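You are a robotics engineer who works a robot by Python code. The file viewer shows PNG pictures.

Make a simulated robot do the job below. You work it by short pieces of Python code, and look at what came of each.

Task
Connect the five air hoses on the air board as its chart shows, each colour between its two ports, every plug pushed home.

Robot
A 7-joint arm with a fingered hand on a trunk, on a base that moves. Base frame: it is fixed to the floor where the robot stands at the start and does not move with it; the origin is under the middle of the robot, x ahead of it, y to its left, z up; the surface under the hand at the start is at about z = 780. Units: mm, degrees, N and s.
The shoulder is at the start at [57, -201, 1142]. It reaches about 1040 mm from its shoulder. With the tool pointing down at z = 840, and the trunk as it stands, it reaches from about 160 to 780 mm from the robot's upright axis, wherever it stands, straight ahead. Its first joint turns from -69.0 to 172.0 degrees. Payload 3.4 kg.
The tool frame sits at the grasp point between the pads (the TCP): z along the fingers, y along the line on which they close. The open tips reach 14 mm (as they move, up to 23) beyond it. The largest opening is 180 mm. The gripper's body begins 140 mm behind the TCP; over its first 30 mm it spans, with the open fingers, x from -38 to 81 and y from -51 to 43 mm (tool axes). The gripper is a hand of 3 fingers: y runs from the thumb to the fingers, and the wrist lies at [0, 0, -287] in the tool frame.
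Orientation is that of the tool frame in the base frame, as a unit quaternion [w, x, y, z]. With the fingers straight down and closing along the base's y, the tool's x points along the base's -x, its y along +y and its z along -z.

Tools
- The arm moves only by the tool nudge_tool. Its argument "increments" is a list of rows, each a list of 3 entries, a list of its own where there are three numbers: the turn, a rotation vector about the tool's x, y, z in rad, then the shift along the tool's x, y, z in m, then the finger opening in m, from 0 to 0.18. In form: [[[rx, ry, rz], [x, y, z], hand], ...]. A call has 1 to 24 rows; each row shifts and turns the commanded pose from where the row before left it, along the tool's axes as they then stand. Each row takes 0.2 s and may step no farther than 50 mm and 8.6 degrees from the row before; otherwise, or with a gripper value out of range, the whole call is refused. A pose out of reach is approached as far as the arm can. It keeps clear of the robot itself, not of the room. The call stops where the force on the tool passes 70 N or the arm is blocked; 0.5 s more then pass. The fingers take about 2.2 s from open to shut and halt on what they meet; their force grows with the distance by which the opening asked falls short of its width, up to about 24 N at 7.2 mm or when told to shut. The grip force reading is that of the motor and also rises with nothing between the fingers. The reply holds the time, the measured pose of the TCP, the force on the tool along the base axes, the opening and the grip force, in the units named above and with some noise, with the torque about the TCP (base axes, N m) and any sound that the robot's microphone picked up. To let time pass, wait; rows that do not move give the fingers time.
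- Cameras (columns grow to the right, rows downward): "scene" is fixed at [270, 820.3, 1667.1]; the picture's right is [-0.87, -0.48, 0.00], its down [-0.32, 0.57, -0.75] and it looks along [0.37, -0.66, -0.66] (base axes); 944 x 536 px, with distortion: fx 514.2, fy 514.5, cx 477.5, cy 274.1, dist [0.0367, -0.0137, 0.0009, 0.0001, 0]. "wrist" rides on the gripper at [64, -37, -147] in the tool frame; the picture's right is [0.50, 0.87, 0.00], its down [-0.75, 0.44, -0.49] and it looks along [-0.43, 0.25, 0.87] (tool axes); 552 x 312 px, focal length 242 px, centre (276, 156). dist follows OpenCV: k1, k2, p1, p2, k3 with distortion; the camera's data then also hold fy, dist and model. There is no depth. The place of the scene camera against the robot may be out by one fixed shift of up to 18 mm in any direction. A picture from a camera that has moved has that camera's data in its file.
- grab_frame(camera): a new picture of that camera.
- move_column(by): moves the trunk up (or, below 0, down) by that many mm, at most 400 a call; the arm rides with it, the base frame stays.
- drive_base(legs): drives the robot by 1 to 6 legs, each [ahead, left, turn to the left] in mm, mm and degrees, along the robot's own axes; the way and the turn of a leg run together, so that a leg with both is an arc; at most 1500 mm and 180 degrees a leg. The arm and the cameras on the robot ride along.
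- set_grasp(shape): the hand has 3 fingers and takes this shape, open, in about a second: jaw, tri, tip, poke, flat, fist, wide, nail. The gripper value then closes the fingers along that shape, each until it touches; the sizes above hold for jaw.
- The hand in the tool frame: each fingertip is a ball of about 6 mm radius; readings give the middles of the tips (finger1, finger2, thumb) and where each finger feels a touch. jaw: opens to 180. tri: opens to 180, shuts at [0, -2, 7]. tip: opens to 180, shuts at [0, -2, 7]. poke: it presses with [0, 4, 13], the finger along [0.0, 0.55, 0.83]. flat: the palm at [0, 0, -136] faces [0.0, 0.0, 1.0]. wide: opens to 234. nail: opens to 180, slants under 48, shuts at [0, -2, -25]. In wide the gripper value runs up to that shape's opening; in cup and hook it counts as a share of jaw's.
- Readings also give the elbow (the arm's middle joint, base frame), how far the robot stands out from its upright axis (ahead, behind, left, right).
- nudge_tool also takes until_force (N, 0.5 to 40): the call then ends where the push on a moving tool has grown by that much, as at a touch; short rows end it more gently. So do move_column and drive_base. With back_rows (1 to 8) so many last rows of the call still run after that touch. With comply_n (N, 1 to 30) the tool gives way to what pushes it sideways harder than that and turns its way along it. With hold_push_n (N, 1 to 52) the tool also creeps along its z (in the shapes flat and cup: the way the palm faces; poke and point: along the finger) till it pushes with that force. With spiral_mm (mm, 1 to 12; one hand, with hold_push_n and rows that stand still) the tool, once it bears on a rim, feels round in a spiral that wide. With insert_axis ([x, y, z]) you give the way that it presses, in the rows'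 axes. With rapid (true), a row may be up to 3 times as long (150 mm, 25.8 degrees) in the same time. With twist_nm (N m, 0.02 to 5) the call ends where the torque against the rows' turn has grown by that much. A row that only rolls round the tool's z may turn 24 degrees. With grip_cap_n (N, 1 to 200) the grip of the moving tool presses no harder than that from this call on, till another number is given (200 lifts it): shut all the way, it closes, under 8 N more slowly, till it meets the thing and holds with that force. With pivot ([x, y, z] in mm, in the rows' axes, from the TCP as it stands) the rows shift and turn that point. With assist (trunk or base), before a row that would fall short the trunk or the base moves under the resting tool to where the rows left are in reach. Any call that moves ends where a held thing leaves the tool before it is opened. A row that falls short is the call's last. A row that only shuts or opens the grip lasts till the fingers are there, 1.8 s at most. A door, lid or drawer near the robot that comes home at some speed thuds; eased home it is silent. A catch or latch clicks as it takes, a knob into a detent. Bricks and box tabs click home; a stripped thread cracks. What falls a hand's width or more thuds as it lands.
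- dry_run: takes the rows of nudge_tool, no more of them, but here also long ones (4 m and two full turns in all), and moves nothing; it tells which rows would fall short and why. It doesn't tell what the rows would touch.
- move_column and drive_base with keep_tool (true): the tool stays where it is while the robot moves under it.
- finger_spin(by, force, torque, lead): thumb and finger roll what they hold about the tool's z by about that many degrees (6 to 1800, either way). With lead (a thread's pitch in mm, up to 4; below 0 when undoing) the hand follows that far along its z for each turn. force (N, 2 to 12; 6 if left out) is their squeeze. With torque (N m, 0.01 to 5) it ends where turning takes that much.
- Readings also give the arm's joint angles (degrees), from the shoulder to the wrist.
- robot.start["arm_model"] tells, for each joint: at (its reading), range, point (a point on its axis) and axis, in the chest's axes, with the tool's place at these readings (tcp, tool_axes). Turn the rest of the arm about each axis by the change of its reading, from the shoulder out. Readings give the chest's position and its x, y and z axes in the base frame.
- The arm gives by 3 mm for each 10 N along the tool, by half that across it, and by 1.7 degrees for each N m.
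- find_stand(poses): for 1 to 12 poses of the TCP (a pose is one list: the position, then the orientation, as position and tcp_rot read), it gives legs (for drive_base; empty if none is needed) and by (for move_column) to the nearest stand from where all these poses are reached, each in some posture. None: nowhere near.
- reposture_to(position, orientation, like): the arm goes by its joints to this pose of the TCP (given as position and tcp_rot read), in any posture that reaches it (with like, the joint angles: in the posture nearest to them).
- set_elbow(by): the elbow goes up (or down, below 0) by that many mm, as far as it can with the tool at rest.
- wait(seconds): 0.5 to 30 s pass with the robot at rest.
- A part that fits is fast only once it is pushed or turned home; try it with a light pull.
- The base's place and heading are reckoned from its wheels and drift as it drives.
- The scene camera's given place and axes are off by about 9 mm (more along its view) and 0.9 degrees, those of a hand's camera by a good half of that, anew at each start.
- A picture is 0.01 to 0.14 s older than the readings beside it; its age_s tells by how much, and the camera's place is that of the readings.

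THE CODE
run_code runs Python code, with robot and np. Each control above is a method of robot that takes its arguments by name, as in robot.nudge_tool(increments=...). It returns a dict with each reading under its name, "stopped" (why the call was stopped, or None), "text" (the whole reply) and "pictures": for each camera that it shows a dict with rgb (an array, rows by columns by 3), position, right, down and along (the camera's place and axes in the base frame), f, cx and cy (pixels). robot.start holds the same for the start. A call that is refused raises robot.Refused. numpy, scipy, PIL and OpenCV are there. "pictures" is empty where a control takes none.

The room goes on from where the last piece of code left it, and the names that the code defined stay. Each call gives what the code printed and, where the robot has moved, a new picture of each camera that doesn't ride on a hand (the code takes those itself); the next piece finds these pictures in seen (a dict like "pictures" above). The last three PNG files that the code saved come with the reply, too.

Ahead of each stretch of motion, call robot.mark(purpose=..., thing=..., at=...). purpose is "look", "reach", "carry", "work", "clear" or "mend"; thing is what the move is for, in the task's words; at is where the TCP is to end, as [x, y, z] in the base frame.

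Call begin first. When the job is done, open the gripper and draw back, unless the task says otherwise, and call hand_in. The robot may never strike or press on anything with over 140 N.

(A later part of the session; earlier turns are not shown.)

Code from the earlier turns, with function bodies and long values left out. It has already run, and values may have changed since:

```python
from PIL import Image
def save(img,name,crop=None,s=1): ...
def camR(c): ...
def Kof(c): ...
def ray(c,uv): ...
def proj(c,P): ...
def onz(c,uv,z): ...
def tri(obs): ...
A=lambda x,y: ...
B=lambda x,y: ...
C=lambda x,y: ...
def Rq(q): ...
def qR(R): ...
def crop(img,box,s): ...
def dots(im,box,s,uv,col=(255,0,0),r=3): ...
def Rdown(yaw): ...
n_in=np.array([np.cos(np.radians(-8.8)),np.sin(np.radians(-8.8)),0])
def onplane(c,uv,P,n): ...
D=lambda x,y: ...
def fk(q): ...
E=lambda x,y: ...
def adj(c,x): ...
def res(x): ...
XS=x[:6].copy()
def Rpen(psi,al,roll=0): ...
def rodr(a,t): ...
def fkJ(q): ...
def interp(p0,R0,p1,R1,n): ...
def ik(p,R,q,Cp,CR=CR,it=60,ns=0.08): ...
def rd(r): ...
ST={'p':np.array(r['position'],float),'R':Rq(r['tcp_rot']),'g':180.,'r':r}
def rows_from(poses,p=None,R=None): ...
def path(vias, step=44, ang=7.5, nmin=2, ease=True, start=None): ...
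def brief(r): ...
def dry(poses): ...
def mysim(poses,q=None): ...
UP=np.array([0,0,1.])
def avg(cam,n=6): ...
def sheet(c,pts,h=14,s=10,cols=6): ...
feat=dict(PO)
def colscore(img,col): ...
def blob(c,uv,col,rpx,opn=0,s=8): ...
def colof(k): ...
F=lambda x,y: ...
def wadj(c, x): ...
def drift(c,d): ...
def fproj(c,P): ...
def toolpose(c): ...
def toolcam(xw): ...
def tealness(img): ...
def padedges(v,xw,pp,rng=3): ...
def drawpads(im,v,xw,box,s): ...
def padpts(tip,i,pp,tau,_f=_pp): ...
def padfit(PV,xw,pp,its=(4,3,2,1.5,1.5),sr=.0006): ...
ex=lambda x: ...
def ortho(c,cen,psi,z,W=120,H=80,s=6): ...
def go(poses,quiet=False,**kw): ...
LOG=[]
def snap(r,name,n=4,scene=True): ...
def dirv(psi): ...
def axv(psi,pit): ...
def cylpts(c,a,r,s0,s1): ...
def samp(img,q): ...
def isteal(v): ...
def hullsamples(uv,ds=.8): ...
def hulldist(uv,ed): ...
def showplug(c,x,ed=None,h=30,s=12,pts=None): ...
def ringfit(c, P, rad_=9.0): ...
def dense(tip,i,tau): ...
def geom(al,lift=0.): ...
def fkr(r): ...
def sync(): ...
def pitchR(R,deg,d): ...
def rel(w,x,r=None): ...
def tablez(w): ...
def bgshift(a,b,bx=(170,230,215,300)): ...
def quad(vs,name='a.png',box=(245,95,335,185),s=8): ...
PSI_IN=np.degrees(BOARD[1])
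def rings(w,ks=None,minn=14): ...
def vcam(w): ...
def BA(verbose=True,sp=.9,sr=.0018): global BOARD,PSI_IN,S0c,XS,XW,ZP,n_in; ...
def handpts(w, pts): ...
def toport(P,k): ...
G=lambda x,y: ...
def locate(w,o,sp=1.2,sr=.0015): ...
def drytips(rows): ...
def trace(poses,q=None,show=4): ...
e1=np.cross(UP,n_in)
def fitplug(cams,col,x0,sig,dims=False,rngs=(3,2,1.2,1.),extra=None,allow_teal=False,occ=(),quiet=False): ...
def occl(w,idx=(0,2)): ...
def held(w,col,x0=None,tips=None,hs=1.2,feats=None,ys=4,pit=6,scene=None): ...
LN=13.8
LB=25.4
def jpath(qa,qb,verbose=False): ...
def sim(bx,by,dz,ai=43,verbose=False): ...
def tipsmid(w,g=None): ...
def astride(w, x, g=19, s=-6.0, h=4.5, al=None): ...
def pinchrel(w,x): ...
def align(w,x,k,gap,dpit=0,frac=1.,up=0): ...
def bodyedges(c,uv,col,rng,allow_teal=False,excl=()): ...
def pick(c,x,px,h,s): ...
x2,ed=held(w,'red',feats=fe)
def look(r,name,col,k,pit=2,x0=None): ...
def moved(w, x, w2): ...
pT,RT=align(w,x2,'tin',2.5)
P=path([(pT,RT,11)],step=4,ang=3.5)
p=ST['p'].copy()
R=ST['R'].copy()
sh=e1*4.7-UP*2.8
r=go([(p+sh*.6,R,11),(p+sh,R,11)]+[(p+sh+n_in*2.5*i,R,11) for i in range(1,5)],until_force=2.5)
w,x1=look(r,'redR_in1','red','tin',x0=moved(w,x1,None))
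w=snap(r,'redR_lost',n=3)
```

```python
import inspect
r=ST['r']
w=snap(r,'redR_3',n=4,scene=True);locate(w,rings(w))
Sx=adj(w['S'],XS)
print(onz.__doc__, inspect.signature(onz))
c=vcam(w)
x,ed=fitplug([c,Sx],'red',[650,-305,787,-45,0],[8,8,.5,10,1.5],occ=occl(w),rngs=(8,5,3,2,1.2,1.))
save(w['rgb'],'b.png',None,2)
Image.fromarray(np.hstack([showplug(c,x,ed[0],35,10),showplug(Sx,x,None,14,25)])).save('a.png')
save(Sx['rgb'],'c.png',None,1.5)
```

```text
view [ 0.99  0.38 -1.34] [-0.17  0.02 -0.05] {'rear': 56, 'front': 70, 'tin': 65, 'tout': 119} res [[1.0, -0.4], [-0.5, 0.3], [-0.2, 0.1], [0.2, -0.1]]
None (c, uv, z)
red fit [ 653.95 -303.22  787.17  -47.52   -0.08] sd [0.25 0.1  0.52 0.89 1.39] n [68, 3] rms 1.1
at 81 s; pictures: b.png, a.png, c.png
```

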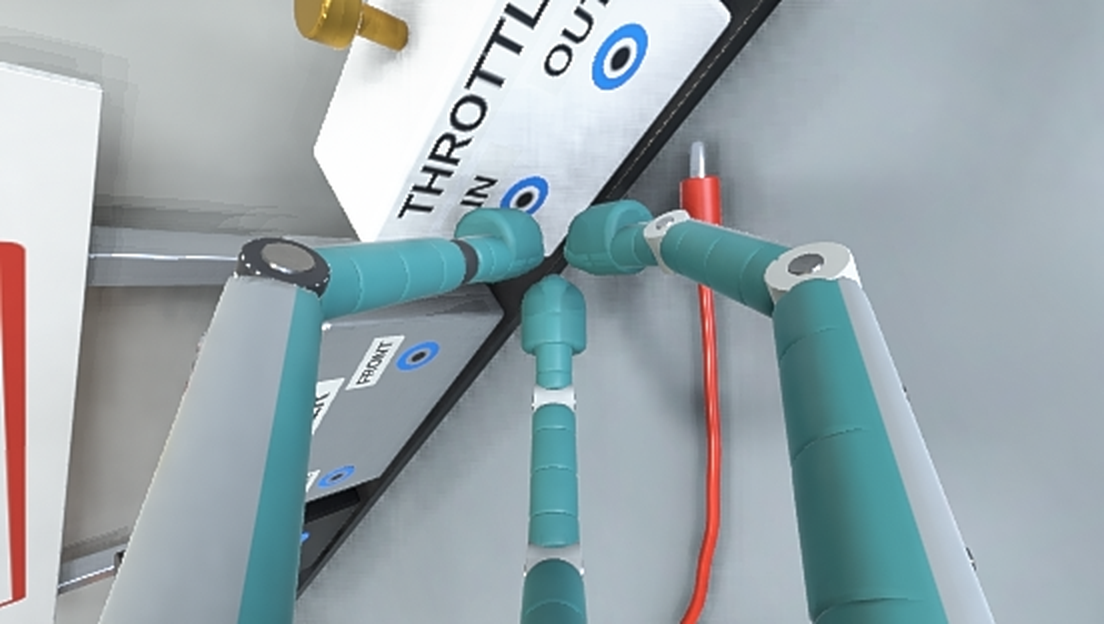

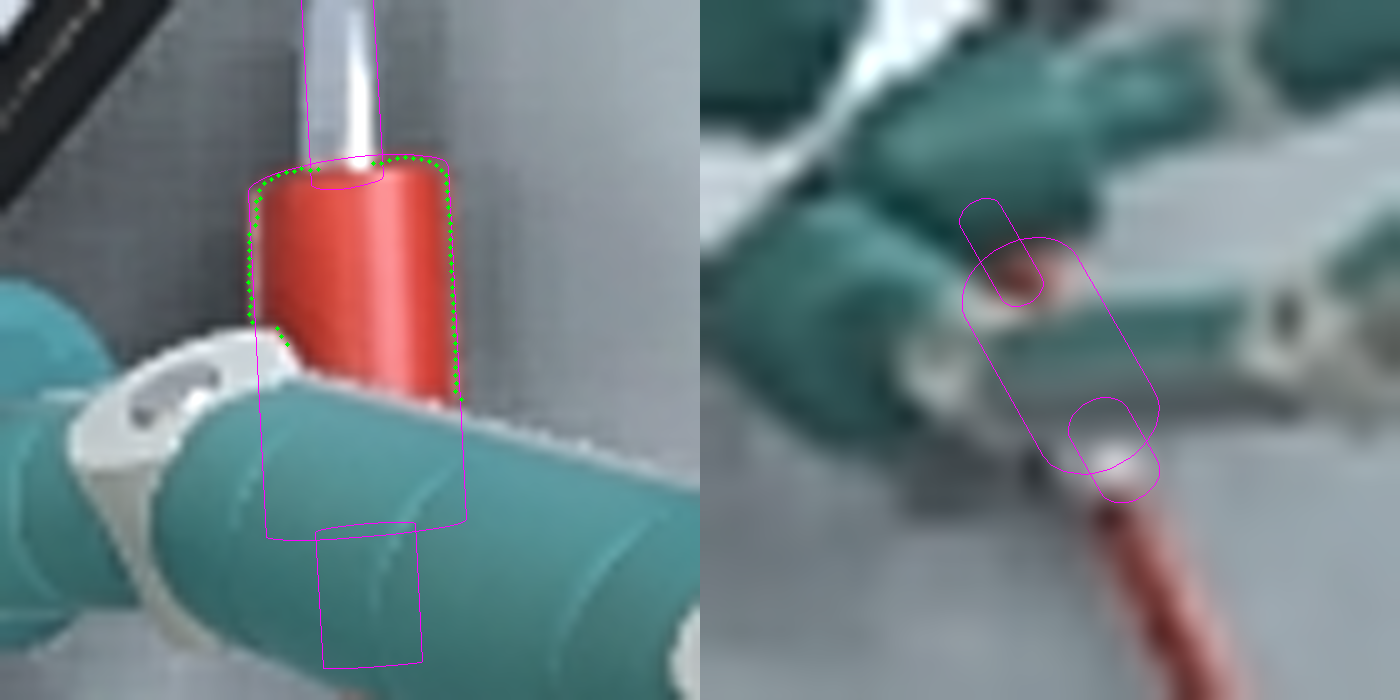

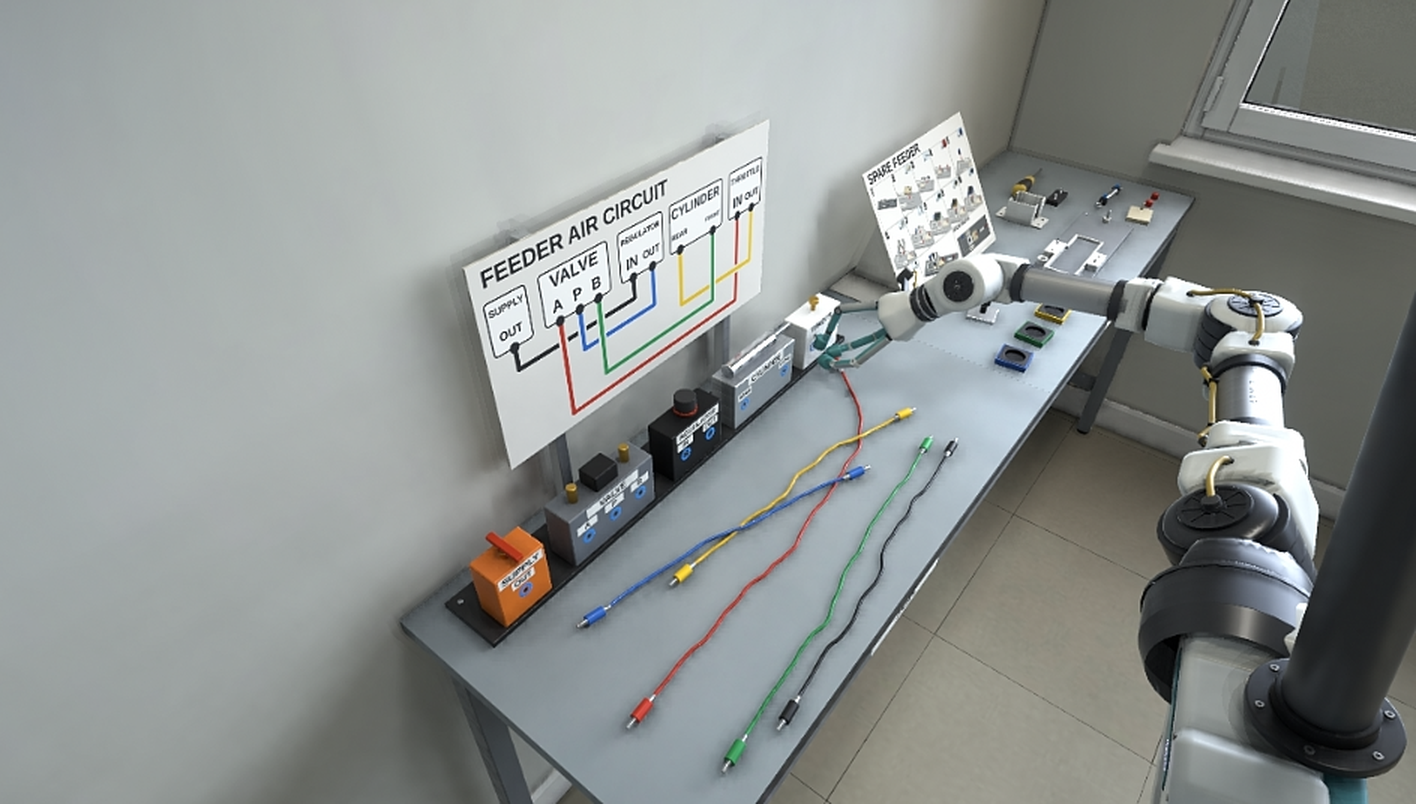

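```python
p,R=astride(w,x,g=21,s=-2.5,h=13,al=30)
print(p)
robot.mark(purpose='mend',thing='red hose plug',at=list(map(float,p)))
P=path([((ST['p']+p)/2+np.array([-6,0,6.]),interp(ST['R'],R,.55) if False else Rpen(-28,36),17),(p,R,21)],step=30)
print(len(P));trace(P)
r=go(P)
w=snap(r,'redR_4',n=3,scene=False);locate(w,rings(w));c=vcam(w)
x,ed=fitplug([c],'red',x,[3,3,.5,5,1.],occ=occl(w),allow_teal=True)
print('pinch rel',pinchrel(w,x))
save(w['rgb'],'b.png',None,2);Image.fromarray(showplug(c,x,ed[0],45,8)).save('a.png')
```

```text
[ 648.91 -300.83  814.05]
8
3 [  65.   95.  -58.  100. -127.   42.   51.] 0.0 [  95. -238. 1090.] sv 0.251
7 [  65.   85.  -58.  105. -154.   68.   82.] 0.0 [ 149. -233. 1049.] sv 0.412
t 84.2 stop None p [648.8, -300.6, 814.0] F [-0.4, 0.0, -0.7] T [0.03, 0.01, 0.02] w 19.7 gf 0.1 q [63.7, 85.3, -56.7, 105.1, -154.2, 67.9, 82.3] el [149.4, -231.8, 1050.6]
    {'fingertips': [[13.2, 8.2, 7.1], [-14.3, 8.2, 7.0], [-0.6, -16.1, 7.2]], "joints allow a turn about the tool's z of": [90.0, -250.0]}
    at [ 649.08 -299.66  813.73] miss [ 0.17  1.17 -0.32] [-0.13 -0.09  0.1 ]
  view [ 0.48 -0.96 -1.18] [ 0.03  0.01 -0.04] {'front': 76, 'tin': 104, 'tout': 59} res [[-0.1, -0.1], [0.0, 0.1], [0.1, 0.0]]
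red fit [ 653.49 -302.23  786.52  -49.81   -1.16] sd [0.76 0.35 0.75 0.94 1.44] n [65] rms 0.77
pinch rel [-1.29 -0.91 14.34]
at 84 s; pictures: scene, b.png, a.png
```

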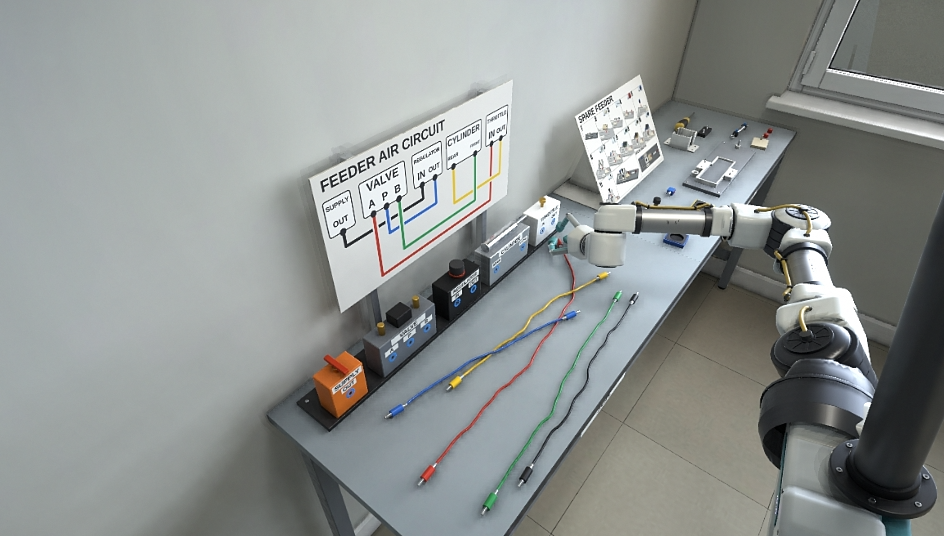

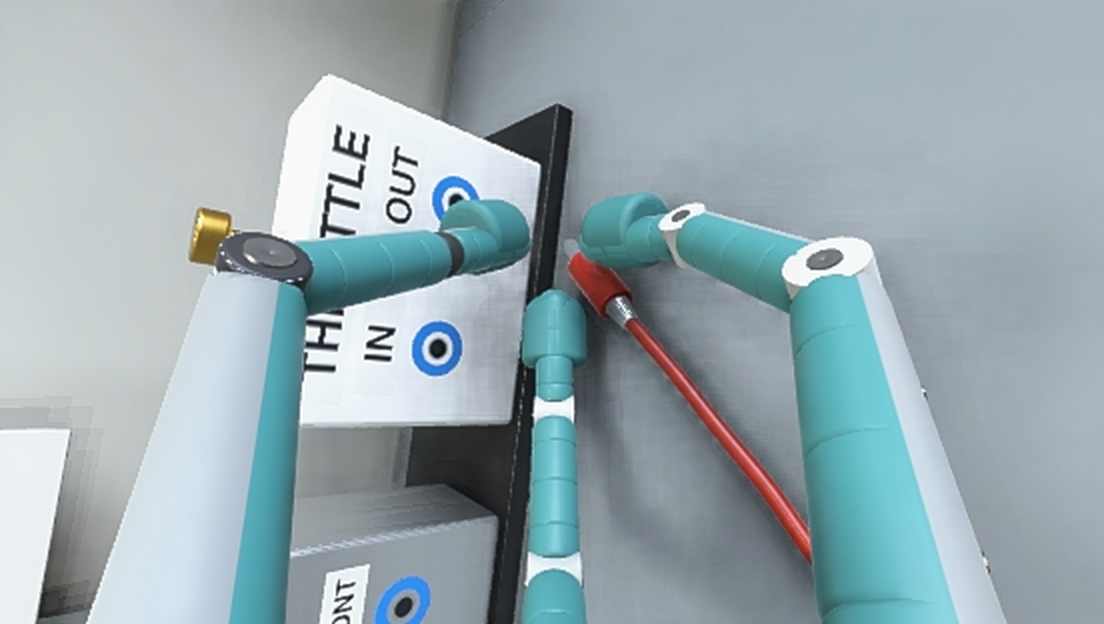

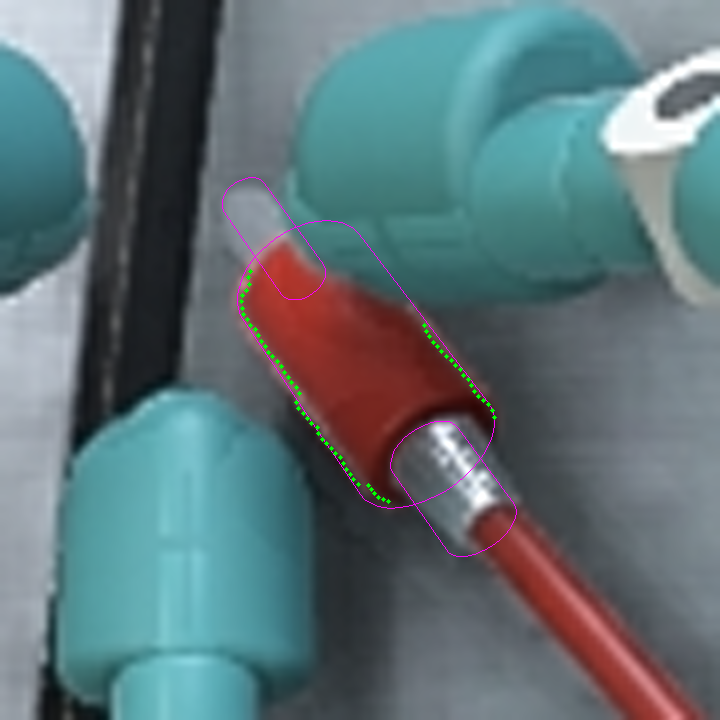

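```python
def descend(w,x,s=-2.5,g=20,al=30,F=2.5,hs=(8.5,5,3.6,2.4,1.2,0,-1.2,-2.4,-3.6,-4.8)):
    P=[(*astride(w,x,g=g,s=s,h=h,al=al),g) for h in hs]
    return go(P,until_force=F)
x[3]=-49
robot.mark(purpose='reach',thing='red hose plug',at=list(map(float,astride(w,x,g=20,s=-2.5,h=0,al=30)[0])))
r=descend(w,x)
w=snap(r,'redR_5',n=3,scene=False);locate(w,rings(w));c=vcam(w)
x,ed=fitplug([c],'red',x,[3,3,.3,5,1.],occ=occl(w),allow_teal=True)
print('pinch rel',pinchrel(w,x))
Image.fromarray(showplug(c,x,ed[0],45,8)).save('a.png')
```

```text
t 86.8 stop stopped in row 10: the force on the tool changed by as much as was asked; the commanded pose now lies on the row's line, as far along as the tool got p [647.7, -298.7, 797.8] F [-1.0, -0.2, 2.5] T [0.02, 0.02, -0.02] w 19.0 gf 0.0 q [62.6, 83.5, -57.1, 104.4, -156.2, 69.4, 84.5] el [158.5, -229.2, 1042.4]
    {'fingertips': [[13.7, 6.9, 6.7], [-13.9, 7.4, 7.8], [-0.6, -16.1, 7.2]], 'touch': [[21.4, 16.1, 6.7], [-20.7, 16.2, 8.1], None], "joints allow a turn about the tool's z of": [90.0, -260.0], 'stopped in row 10': "the force on the tool changed by as much as was asked; the commanded pose now lies on the row's line, as far along as the tool got"}
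    at [ 648.34 -298.16  797.32] miss [-0.52 -0.2   2.68] [-0.05 -0.03 -0.11]
  view [ 0.08 -0.66 -0.8 ] [ 0.02  0.01 -0.02] {'front': 60, 'tin': 113, 'tout': 109} res [[-0.1, -0.0], [0.0, 0.0], [0.1, 0.0]]
red fit [ 652.41 -302.37  786.67  -47.88   -2.18] sd [0.37 0.2  0.32 0.6  0.97] n [78] rms 0.49
pinch rel [-1.85  0.31 -1.94]
at 87 s; pictures: scene, a.png
```

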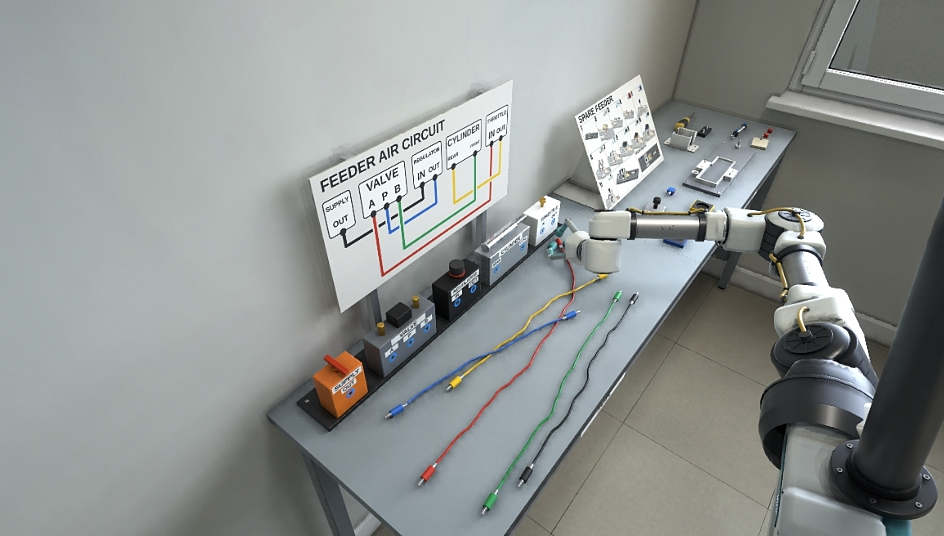

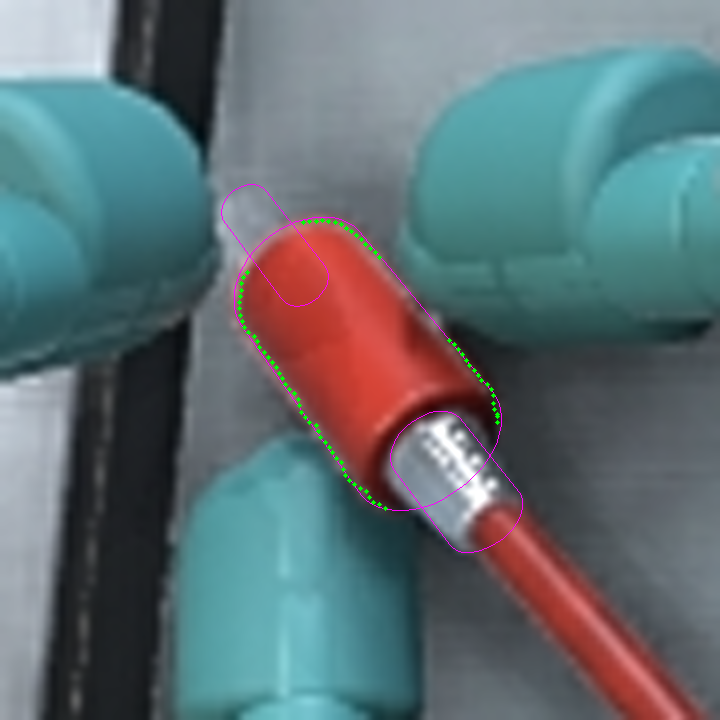

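```python
p0,R0=ST['p'].copy(),ST['R'].copy()
r=go([(p0-UP*1.4,R0,15),(p0-UP*3.2,R0,11)],grip_cap_n=2)
w=snap(r,'redR_6',n=1,scene=False);locate(w,rings(w));c=vcam(w)
x,ed=fitplug([c],'red',x,[3,3,.5,5,2.],occ=occl(w),allow_teal=True)
print('pinch rel',pinchrel(w,x))
Image.fromarray(showplug(c,x,ed[0],45,8)).save('a.png')
```

```text
t 87.5 stop None p [649.3, -298.3, 795.3] F [0.3, 0.2, 1.0] T [0.02, 0.0, 0.02] w 16.3 gf 1.8 q [62.5, 83.4, -57.1, 104.3, -156.4, 69.3, 84.7] el [157.6, -225.9, 1040.0]
    {'fingertips': [[11.6, 4.4, 6.9], [-12.1, 6.2, 6.7], [0.1, -12.0, 6.1]], 'touch': [[10.0, 7.8, 6.5], [-9.9, 6.7, 6.4], None], "joints allow a turn about the tool's z of": [90.0, -260.0]}
    at [ 649.2  -298.52  795.31] miss [ 0.86 -0.36  1.19] [ 0.07 -0.07 -0.16]
  view [ 0.19  0.34 -1.25] [-0.02  0.02  0.01] {'front': 58, 'tin': 114, 'tout': 110} res [[0.1, -0.0], [-0.1, 0.0], [-0.0, 0.0]]
red fit [ 651.53 -302.86  786.73  -48.37   -3.24] sd [0.55 0.26 0.46 0.74 1.32] n [49] rms 0.46
pinch rel [-0.92  1.39 -3.37]
at 88 s; pictures: scene, a.png
```

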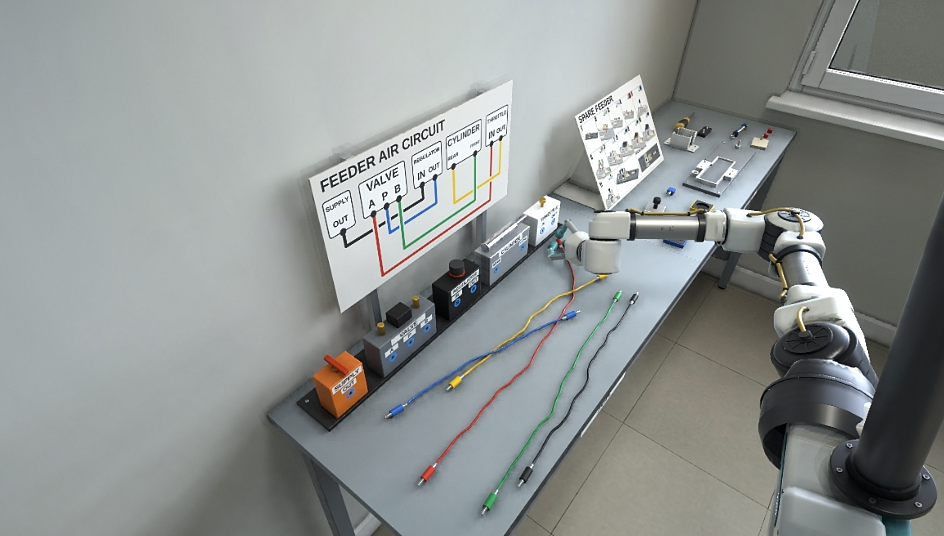

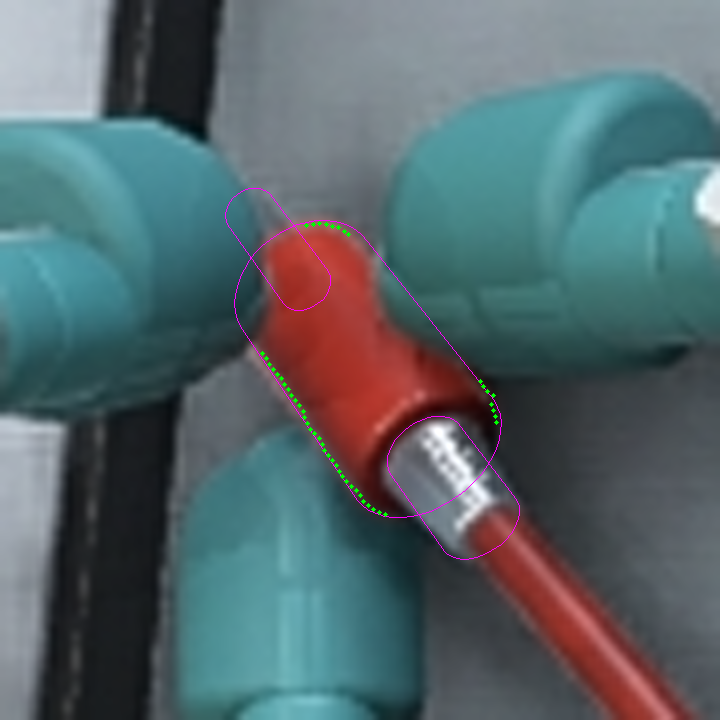

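```python
p0,R0=ST['p'].copy(),ST['R'].copy()
xx=x.copy();xx[4]=0;xx[2]=786.9
p1,R1=align(w,xx,'tin',9)
R1=Rpen(PSI_IN+3,28)
# keep the pinch point where align puts it
mloc=np.array([0,5.3,6.8])
pa,Ra=align(w,xx,'tin',9);p1=pa+Ra@mloc-R1@mloc
robot.mark(purpose='carry',thing='red hose plug to throttle IN',at=list(map(float,p1)))
P=[(p0+UP*2,R0,11),(p0+UP*8,R0,9)]+path([(p1,R1,8)],step=16,ang=7,start=(p0+UP*8,R0,9))
print(len(P),p1)
r=go(P,grip_cap_n=3.5)
w0=w
w,x=look(r,'redR_7','red','tin',x0=moved(w0,x,None) if False else None,pit=8)
save(w['rgb'],'b.png',None,2)
```

```text
10 [ 657.23 -269.05  836.28]
t 90.8 stop None p [654.7, -271.7, 833.9] F [-0.8, 0.1, -0.1] T [0.0, -0.01, 0.02] w 15.1 gf 4.2 q [63.6, 100.3, -78.4, 94.5, -53.1, 1.0, -32.5] el [68.7, -227.9, 1101.7]
    {'fingertips': [[10.7, 6.4, 7.2], [-12.1, 6.2, 6.7], [0.6, -10.5, 5.8]], 'touch': [[6.3, 5.3, 7.1], [-7.9, 5.4, 6.9], None], "joints allow a turn about the tool's z of": [320.0, -160.0]}
    at [ 655.24 -270.93  833.39] miss [-1.99 -1.88 -2.9 ] [ 0.17 -0.01  0.11]
  view [-0.06 -0.47 -0.29] [ 0.02  0.   -0.04] {'rout': 39, 'rear': 59, 'front': 72, 'tin': 55, 'tout': 117} res [[0.4, -0.3], [-0.2, 0.0], [-0.0, 0.0], [0.0, -0.1], [0.0, 0.0]]
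red fit [ 663.79 -271.67  824.23  -12.79   16.77] sd [0.6  0.24 0.5  1.56 2.78] n [55] rms 0.47
  pinch at [-3.82  0.2  -0.01] yaw off -7.6
  tip (in,left,up) [-8.34 -2.    3.88] yaw -4.5 pitch 16.8
at 93 s; pictures: scene, a.png, b.png
```

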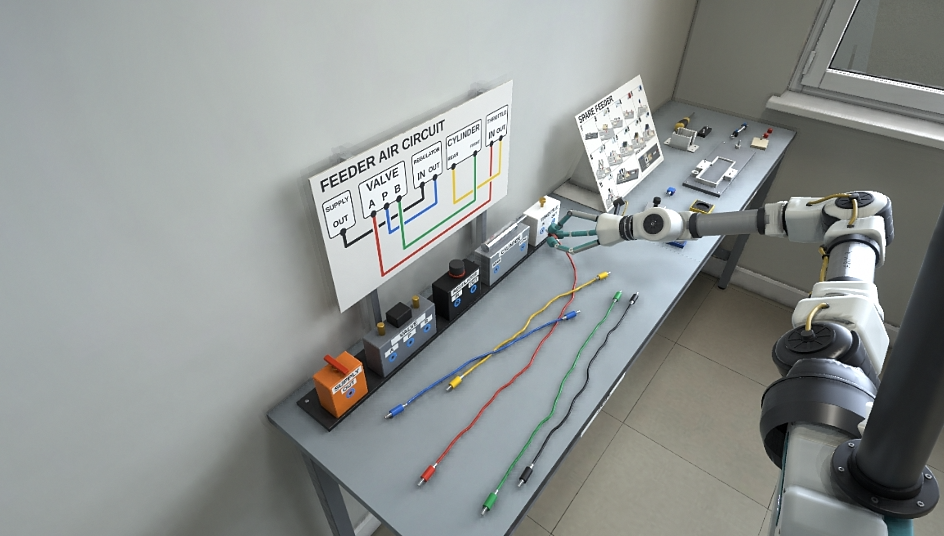

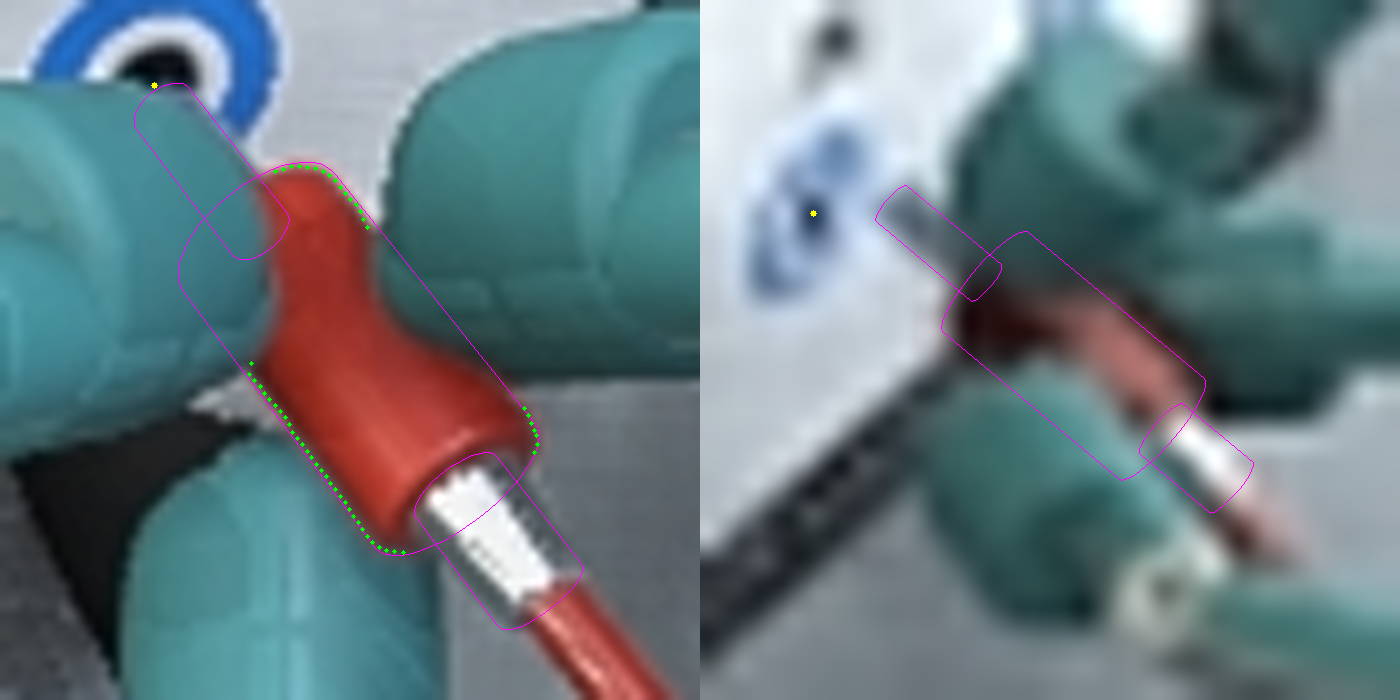

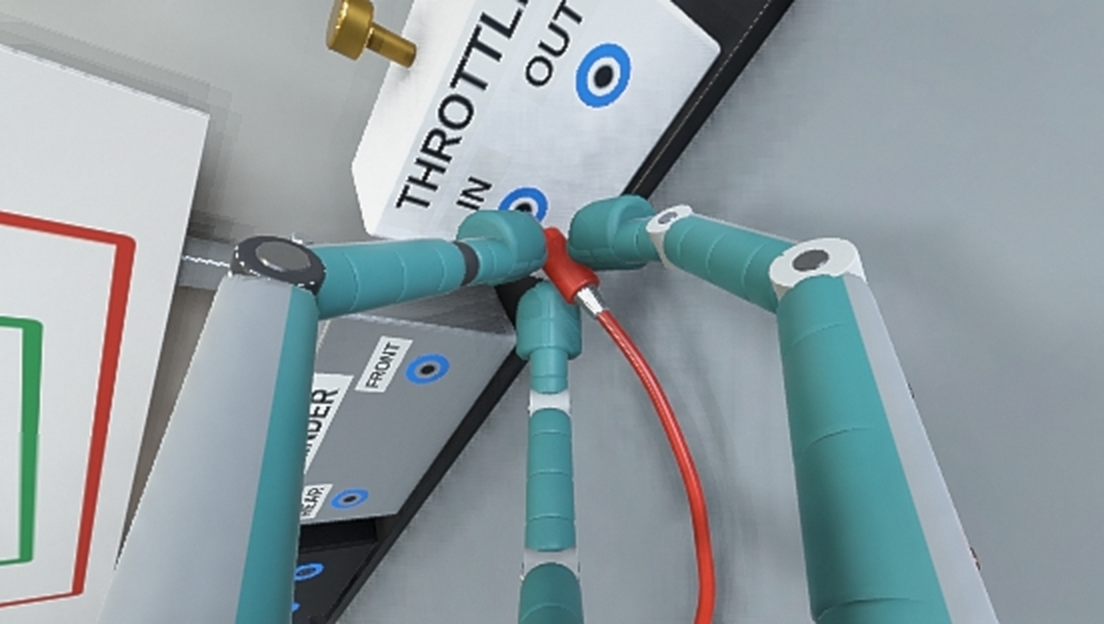

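```python
def pinch_to(w,x,k,gap,yaw,al,up=0,left=0,pit=0):
    # hand pose that puts the pinched point of the plug on the port's axis, nipple gap before the face
    a=axv(x[3],x[4]);s=pinchrel(w,x)[0];M=x[:3]+a*s
    p_true=handpts(w,[0,0,0])[0];ml=w['R'].T@(M-p_true)
    R=Rpen(yaw,al);tgt=feat[k]-n_in*gap+UP*up+np.cross(UP,n_in)*left-axv(PSI_IN,pit)*(LB/2+LN-s)
    return ST['p']+(tgt-R@ml-p_true),R
p,R=pinch_to(w,x,'tin',6,PSI_IN+6,23)
print(p-ST['p'])
robot.mark(purpose='carry',thing='red hose plug to throttle IN',at=list(map(float,p)))
P=path([(p,R,6)],step=4,ang=3,nmin=4)
trace(P)
r=go(P,grip_cap_n=6.5)
w0=w
w,x=look(r,'redR_8','red','tin',pit=5)
```

```text
[ 0.15 -0.52  4.64]
3 [ 121.  103. -129.   94.  -45.    4.  -53.] 0.0 [  38. -233. 1033.] sv 0.085
t 95.0 stop stopped in row 3: the held thing left the tool; the commanded pose is now the measured one p [653.9, -275.0, 837.4] F [-0.4, -0.2, -0.5] T [-0.02, -0.04, -0.01] w 9.5 gf 6.5 q [86.3, 100.2, -98.5, 94.1, -50.3, 2.1, -39.8] el [55.8, -232.2, 1078.4]
    {'fingertips': [[5.0, 2.5, 5.7], [-4.4, 2.6, 4.8], [0.3, -6.4, 4.6]], "joints allow a turn about the tool's z of": [320.0, -150.0], 'stopped in row 3': 'the held thing left the tool; the commanded pose is now the measured one'}
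    at [ 654.   -273.81  835.54] miss [-1.39 -2.37 -2.49] [ 0.12  3.54 -2.14]
  view [ 1.32 -1.1   0.24] [-0.06 -0.01 -0.03] {'rout': 29, 'rear': 59, 'front': 71, 'tin': 50, 'tout': 115} res [[0.7, -0.4], [-0.1, 0.1], [0.0, -0.0], [-0.0, -0.0], [-0.0, -0.0]]
red fit [ 666.13 -274.68  826.23   -4.55    5.37] sd [ 4.97  0.76  1.7   3.99 11.67] n [0] rms 0.04
  pinch at [-6.   -0.    0.66] yaw off 0.0
  tip (in,left,up) [-4.56 -0.93  0.72] yaw 3.8 pitch 5.4
at 95 s; pictures: scene, a.png
```

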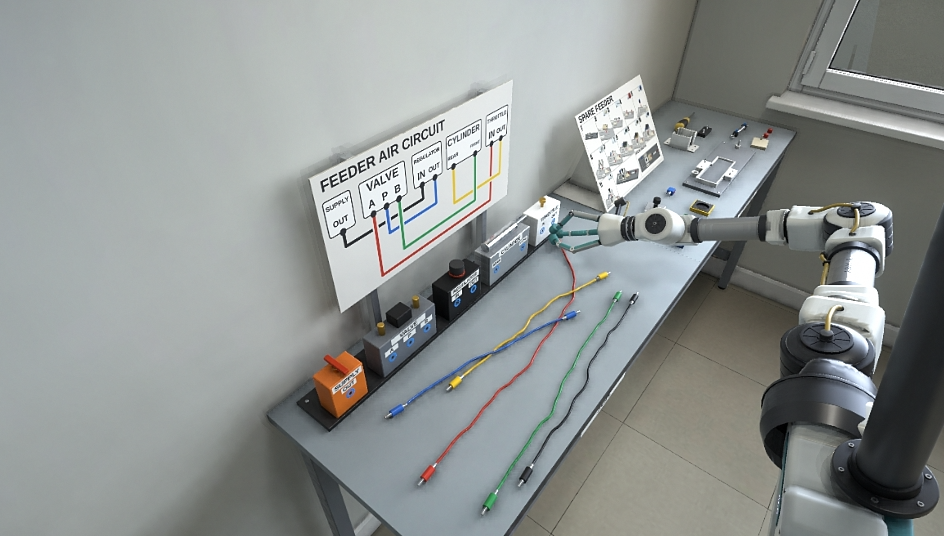

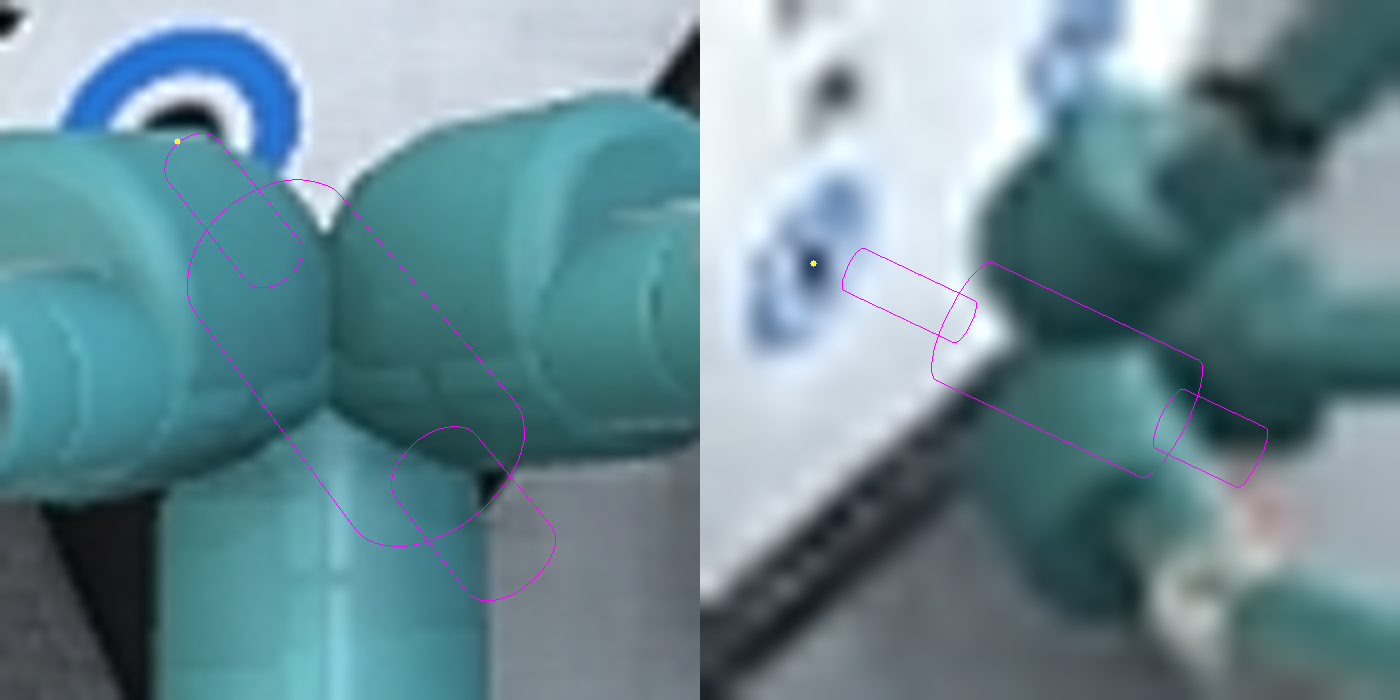

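```python
for i,(cmd,p,R,d) in enumerate(LOG):
    al=np.degrees(np.arcsin(-R[2,2]))
    print(i,'g',round(cmd[2],1),'al',round(al),'z',round(p[2],1),'w',d.get('opening'),'gf',d.get('grip_force'),'F',d.get('force'),'tips',d.get('fingertips'),'touch',d.get('touch'),(d.get('stopped') or '')[:50])
print(LOG[-1][3].keys())
print(r['text'])
w=snap(r,'redR_lost3',n=4,scene=True);locate(w,rings(w))
save(w['rgb'],'b.png',None,2)
```

```text
0 g 36.0 al 22 z 832.8 w None gf None F None tips [[21.1, 11.5, 6.1], [-20.8, 12.3, 7.3], [-0.4, -23.7, 6.0]] touch None 
1 g 25.0 al 19 z 810.4 w None gf None F None tips [[16.5, 8.5, 7.3], [-16.2, 8.5, 6.6], [-0.1, -19.0, 6.8]] touch None 
2 g 25 al 19 z 800.4 w None gf None F None tips [[16.0, 8.2, 6.8], [-16.2, 8.5, 6.6], [-0.1, -19.0, 6.8]] touch [[38.9, 27.3, -18.9], [-38.8, 27.4, -18.4], None] 
3 g 0 al 24 z 801.0 w None gf None F None tips [[8.4, -0.1, 7.0], [-8.0, 2.0, 8.2], [0.2, -8.0, 7.5]] touch [[6.4, 1.9, 13.0], [-5.5, 4.1, 11.4], None] stopped in row 5: the held thing left the tool; th
4 g 26 al 29 z 799.6 w None gf None F None tips [[16.9, 10.0, 6.8], [-16.8, 9.3, 7.1], [-0.2, -19.0, 6.7]] touch None 
5 g 22 al 29 z 797.2 w None gf None F None tips [[15.2, 7.8, 6.9], [-15.4, 7.6, 6.4], [-0.5, -16.8, 7.1]] touch [[22.3, 17.4, 7.1], [-22.0, 16.4, 6.3], None] stopped in row 6: the force on the tool changed by
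6 g 15 al 29 z 797.7 w None gf None F None tips [[12.8, 7.9, 7.8], [-13.0, 8.1, 8.1], [0.1, -14.2, 7.2]] touch [[16.7, 14.0, 7.9], [-16.4, 14.9, 7.5], None] stopped in row 4: the held thing left the tool; th
7 g 11 al 29 z 799.4 w None gf None F None tips [[12.6, 6.4, 7.8], [-11.7, 7.5, 7.0], [-0.3, -11.9, 7.0]] touch [[7.1, 8.1, 7.6], [-6.7, 9.0, 8.8], None] stopped in row 3: the held thing left the tool; th
8 g 11 al 29 z 796.5 w None gf None F None tips [[10.8, 7.2, 7.3], [-13.1, 4.7, 7.2], [-0.3, -11.9, 7.0]] touch [[9.7, 9.5, 6.7], [-6.3, 6.2, 7.0], None] 
9 g 11 al 29 z 795.5 w None gf None F None tips [[10.8, 6.0, 8.4], [-12.3, 5.7, 8.2], [-0.3, -11.9, 7.0]] touch [[8.6, 7.1, 7.4], [-8.7, 6.3, 8.4], None] 
10 g 11 al 29 z 795.3 w None gf None F None tips [[11.2, 5.1, 6.8], [-11.0, 5.8, 6.8], [-0.3, -11.9, 7.0]] touch [[10.0, 7.9, 7.7], [-10.4, 6.7, 6.8], None] 
11 g 11 al 29 z 807.2 w None gf None F None tips [[11.7, 8.2, 8.0], [-10.1, 7.4, 7.5], [-0.3, -11.9, 7.0]] touch [[8.2, 8.1, 8.1], [-6.4, 7.8, 7.4], None] 
12 g 11.0 al 29 z 835.4 w None gf None F None tips [[9.8, 7.2, 7.1], [-11.2, 5.7, 6.6], [-0.3, -11.9, 7.0]] touch [[5.9, 6.1, 6.8], [-6.8, 6.3, 6.7], None] 
13 g 11.0 al 38 z 839.1 w None gf None F None tips [[10.4, 4.3, 7.1], [-11.2, 5.7, 6.6], [-0.3, -11.9, 7.0]] touch [[7.0, 6.2, 6.9], [-6.3, 7.3, 6.9], None] 
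14 g 11 al 38 z 836.6 w None gf None F None tips [[9.2, 6.3, 6.9], [-9.7, 6.3, 6.8], [-0.3, -11.9, 7.0]] touch [[6.0, 9.0, 12.4], [-6.4, 8.1, 12.0], None] 
15 g 11.0 al 33 z 800.2 w None gf None F None tips [[9.6, 5.9, 7.7], [-10.1, 5.8, 8.3], [-0.3, -11.9, 7.0]] touch None 
16 g 20.0 al 33 z 867.1 w None gf None F None tips [[13.5, 8.6, 7.5], [-13.8, 8.5, 8.1], [0.7, -16.9, 7.4]] touch None 
17 g 22.0 al 43 z 853.0 w None gf None F None tips [[15.1, 9.3, 6.5], [-15.1, 7.7, 8.1], [0.5, -17.2, 7.3]] touch None 
18 g 19.0 al 43 z 803.4 w None gf None F None tips [[14.6, 8.1, 6.9], [-13.4, 7.7, 8.6], [0.2, -15.8, 7.3]] touch None 
19 g 19 al 43 z 797.9 w None gf None F None tips [[13.8, 7.1, 7.2], [-14.1, 8.5, 6.0], [0.2, -15.8, 7.3]] touch [[12.1, 10.7, 15.2], [-11.5, 11.1, 14.4], None] stopped in row 8: the force on the tool changed by
20 g 9.5 al 43 z 799.1 w None gf None F None tips [[8.3, -2.2, 3.5], [-8.3, -4.6, 3.0], [0.4, -1.2, 0.7]] touch None 
21 g 20 al 31 z 797.9 w None gf None F None tips [[14.7, 9.0, 7.6], [-13.3, 9.2, 7.9], [-0.2, -15.6, 8.1]] touch [[21.9, 16.0, 8.9], [-21.0, 16.7, 8.3], None] 
22 g 11 al 31 z 795.1 w None gf None F None tips [[12.1, 5.4, 7.0], [-12.1, 5.0, 6.7], [0.8, -11.0, 5.6]] touch [[11.8, 9.3, 6.6], [-10.7, 7.8, 6.5], None] 
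23 g 11.0 al 31 z 835.8 w None gf None F None tips [[12.1, 5.5, 7.4], [-12.1, 5.0, 6.7], [0.8, -11.0, 5.6]] touch [[6.7, 6.0, 7.6], [-7.4, 6.8, 7.0], None] 
24 g 11.0 al 44 z 839.1 w None gf None F None tips [[12.3, 7.7, 7.5], [-12.1, 5.0, 6.7], [0.8, -11.0, 5.6]] touch [[6.7, 6.4, 7.8], [-6.5, 7.0, 6.8], None] 
25 g 11 al 44 z 836.6 w None gf None F None tips [[9.0, 5.0, 6.4], [-8.2, 4.8, 6.1], [-0.7, -9.7, 5.9]] touch None stopped in row 6: the held thing left the tool; th
26 g 21.0 al 30 z 813.7 w None gf None F None tips [[13.2, 8.2, 7.1], [-14.3, 8.2, 7.0], [-0.6, -16.1, 7.2]] touch None 
27 g 20 al 30 z 797.3 w None gf None F None tips [[13.7, 6.9, 6.7], [-13.9, 7.4, 7.8], [-0.6, -16.1, 7.2]] touch [[21.4, 16.1, 6.7], [-20.7, 16.2, 8.1], None] stopped in row 10: the force on the tool changed b
28 g 11 al 30 z 795.3 w None gf None F None tips [[11.6, 4.4, 6.9], [-12.1, 6.2, 6.7], [0.1, -12.0, 6.1]] touch [[10.0, 7.8, 6.5], [-9.9, 6.7, 6.4], None] 
29 g 8.0 al 28 z 833.4 w None gf None F None tips [[10.7, 6.4, 7.2], [-12.1, 6.2, 6.7], [0.6, -10.5, 5.8]] touch [[6.3, 5.3, 7.1], [-7.9, 5.4, 6.9], None] 
30 g 6.0 al 27 z 835.5 w None gf None F None tips [[5.0, 2.5, 5.7], [-4.4, 2.6, 4.8], [0.3, -6.4, 4.6]] touch None stopped in row 3: the held thing left the tool; th
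dict_keys(['stopped', 'clock', 'position', 'tcp_rot', 'contact_force', 'wrist_torque', 'grip_width', 'grasp_force', 'shape', 'fingertips', 'joint angles', 'elbow', "joints allow a turn about the tool's z of", 'trunk travel left (down, up)', 'robot x, y, heading', 'stands out', 'chest position', 'chest axes', 'stopped in row 3'])
clock: 95.0
position: [653.9, -275.0, 837.4]
tcp_rot: [0.357, -0.578, 0.623, -0.387]
contact_force: [-0.4, -0.2, -0.5]
wrist_torque: [-0.02, -0.04, -0.01]
grip_width: 9.5
grasp_force: 6.5
shape: jaw
fingertips: [[5.0, 2.5, 5.7], [-4.4, 2.6, 4.8], [0.3, -6.4, 4.6]]
joint angles: [86.3, 100.2, -98.5, 94.1, -50.3, 2.1, -39.8]
elbow: [55.8, -232.2, 1078.4]
joints allow a turn about the tool's z of: [320.0, -150.0]
trunk travel left (down, up): [-184.0, 359.0]
robot x, y, heading: [5.6, 352.0, 0.3]
stands out: [663.0, 261.0, 260.0, 717.0]
chest position: [69.5, 345.5, 1077.2]
chest axes: [[0.9757, 0.0087, -0.2187], [-0.0074, 1.0, 0.0067], [0.2188, -0.0049, 0.9758]]
stopped in row 3: the held thing left the tool; the commanded pose is now the measured one
  view [ 1.32 -1.11  0.24] [-0.06 -0.01 -0.03] {'rout': 28, 'rear': 59, 'front': 71, 'tin': 50, 'tout': 115} res [[0.6, -0.3], [-0.1, 0.1], [0.0, -0.0], [-0.0, -0.0], [-0.0, -0.0]]
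at 95 s; pictures: b.png
```

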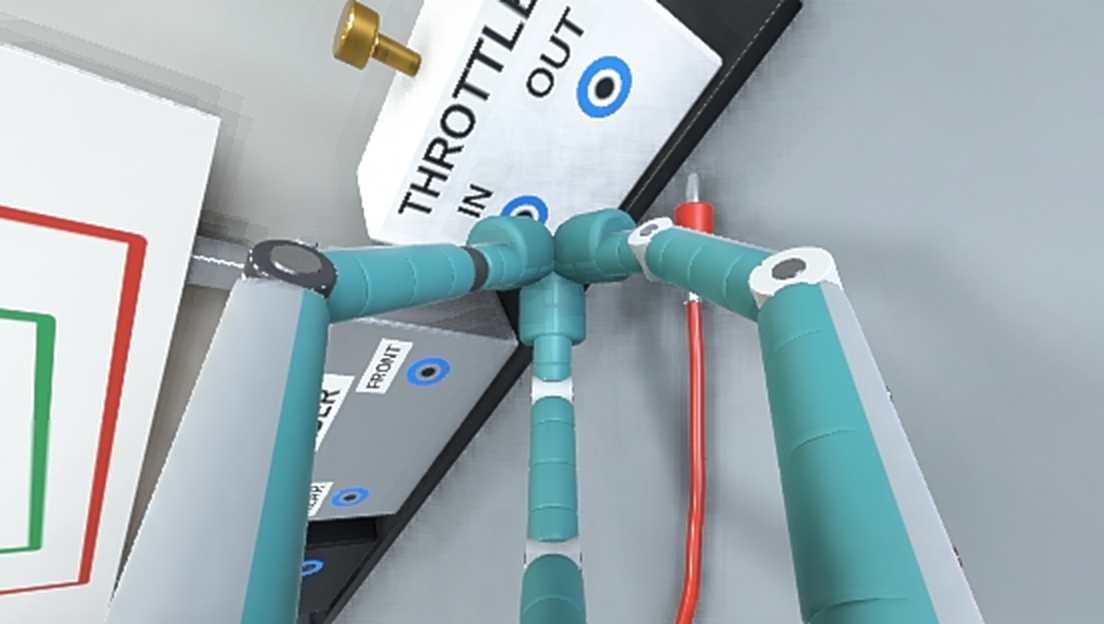

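```python
names=[k for k,v in globals().items() if callable(v) and getattr(v,'__module__',None) in (None,'__main__',trace.__module__) and not k.startswith('_')]
print(names)
c=vcam(w);Sx=adj(w['S'],XS)
x,ed=fitplug([c],'red',[645,-298,787,-45,0],[8,8,.3,10,1.],occ=occl(w),rngs=(8,5,3,2,1.2,1.))
Image.fromarray(showplug(c,x,ed[0],45,8)).save('a.png')
```

```text
['save', 'camR', 'Kof', 'ray', 'proj', 'onz', 'tri', 'avg', 'A', 'B', 'C', 'Rq', 'qR', 'crop', 'dots', 'Rdown', 'onplane', 'D', 'fk', 'E', 'adj', 'res', 'Rpen', 'rodr', 'fkJ', 'ik', 'interp', 'sim', 'rd', 'snap', 'rows_from', 'path', 'brief', 'go', 'dry', 'mysim', 'sheet', 'colscore', 'blob', 'colof', 'F', 'wadj', 'drift', 'fproj', 'BA', 'toolpose', 'toolcam', 'padpts', 'tealness', 'padedges', 'padfit', 'drawpads', 'ex', 'ortho', 'sync', 'dirv', 'axv', 'cylpts', 'samp', 'isteal', 'hullsamples', 'bodyedges', 'hulldist', 'fitplug', 'showplug', 'ringfit', 'dense', 'geom', 'fkr', 'pitchR', 'rel', 'tablez', 'g', 'bgshift', 'quad', 'rings', 'vcam', 'handpts', 'held', 'toport', 'G', 'align', 'look', 'locate', 'drytips', 'trace', 'occl', 'jpath', 'tipsmid', 'astride', 'pinchrel', 'pick', 'moved', 'fn', 'descend', 'pinch_to']
red fit [ 651.76 -303.08  787.08  -45.36   -0.05] sd [0.34 0.16 0.31 1.69 0.98] n [39] rms 0.9
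at 95 s; pictures: a.png
```

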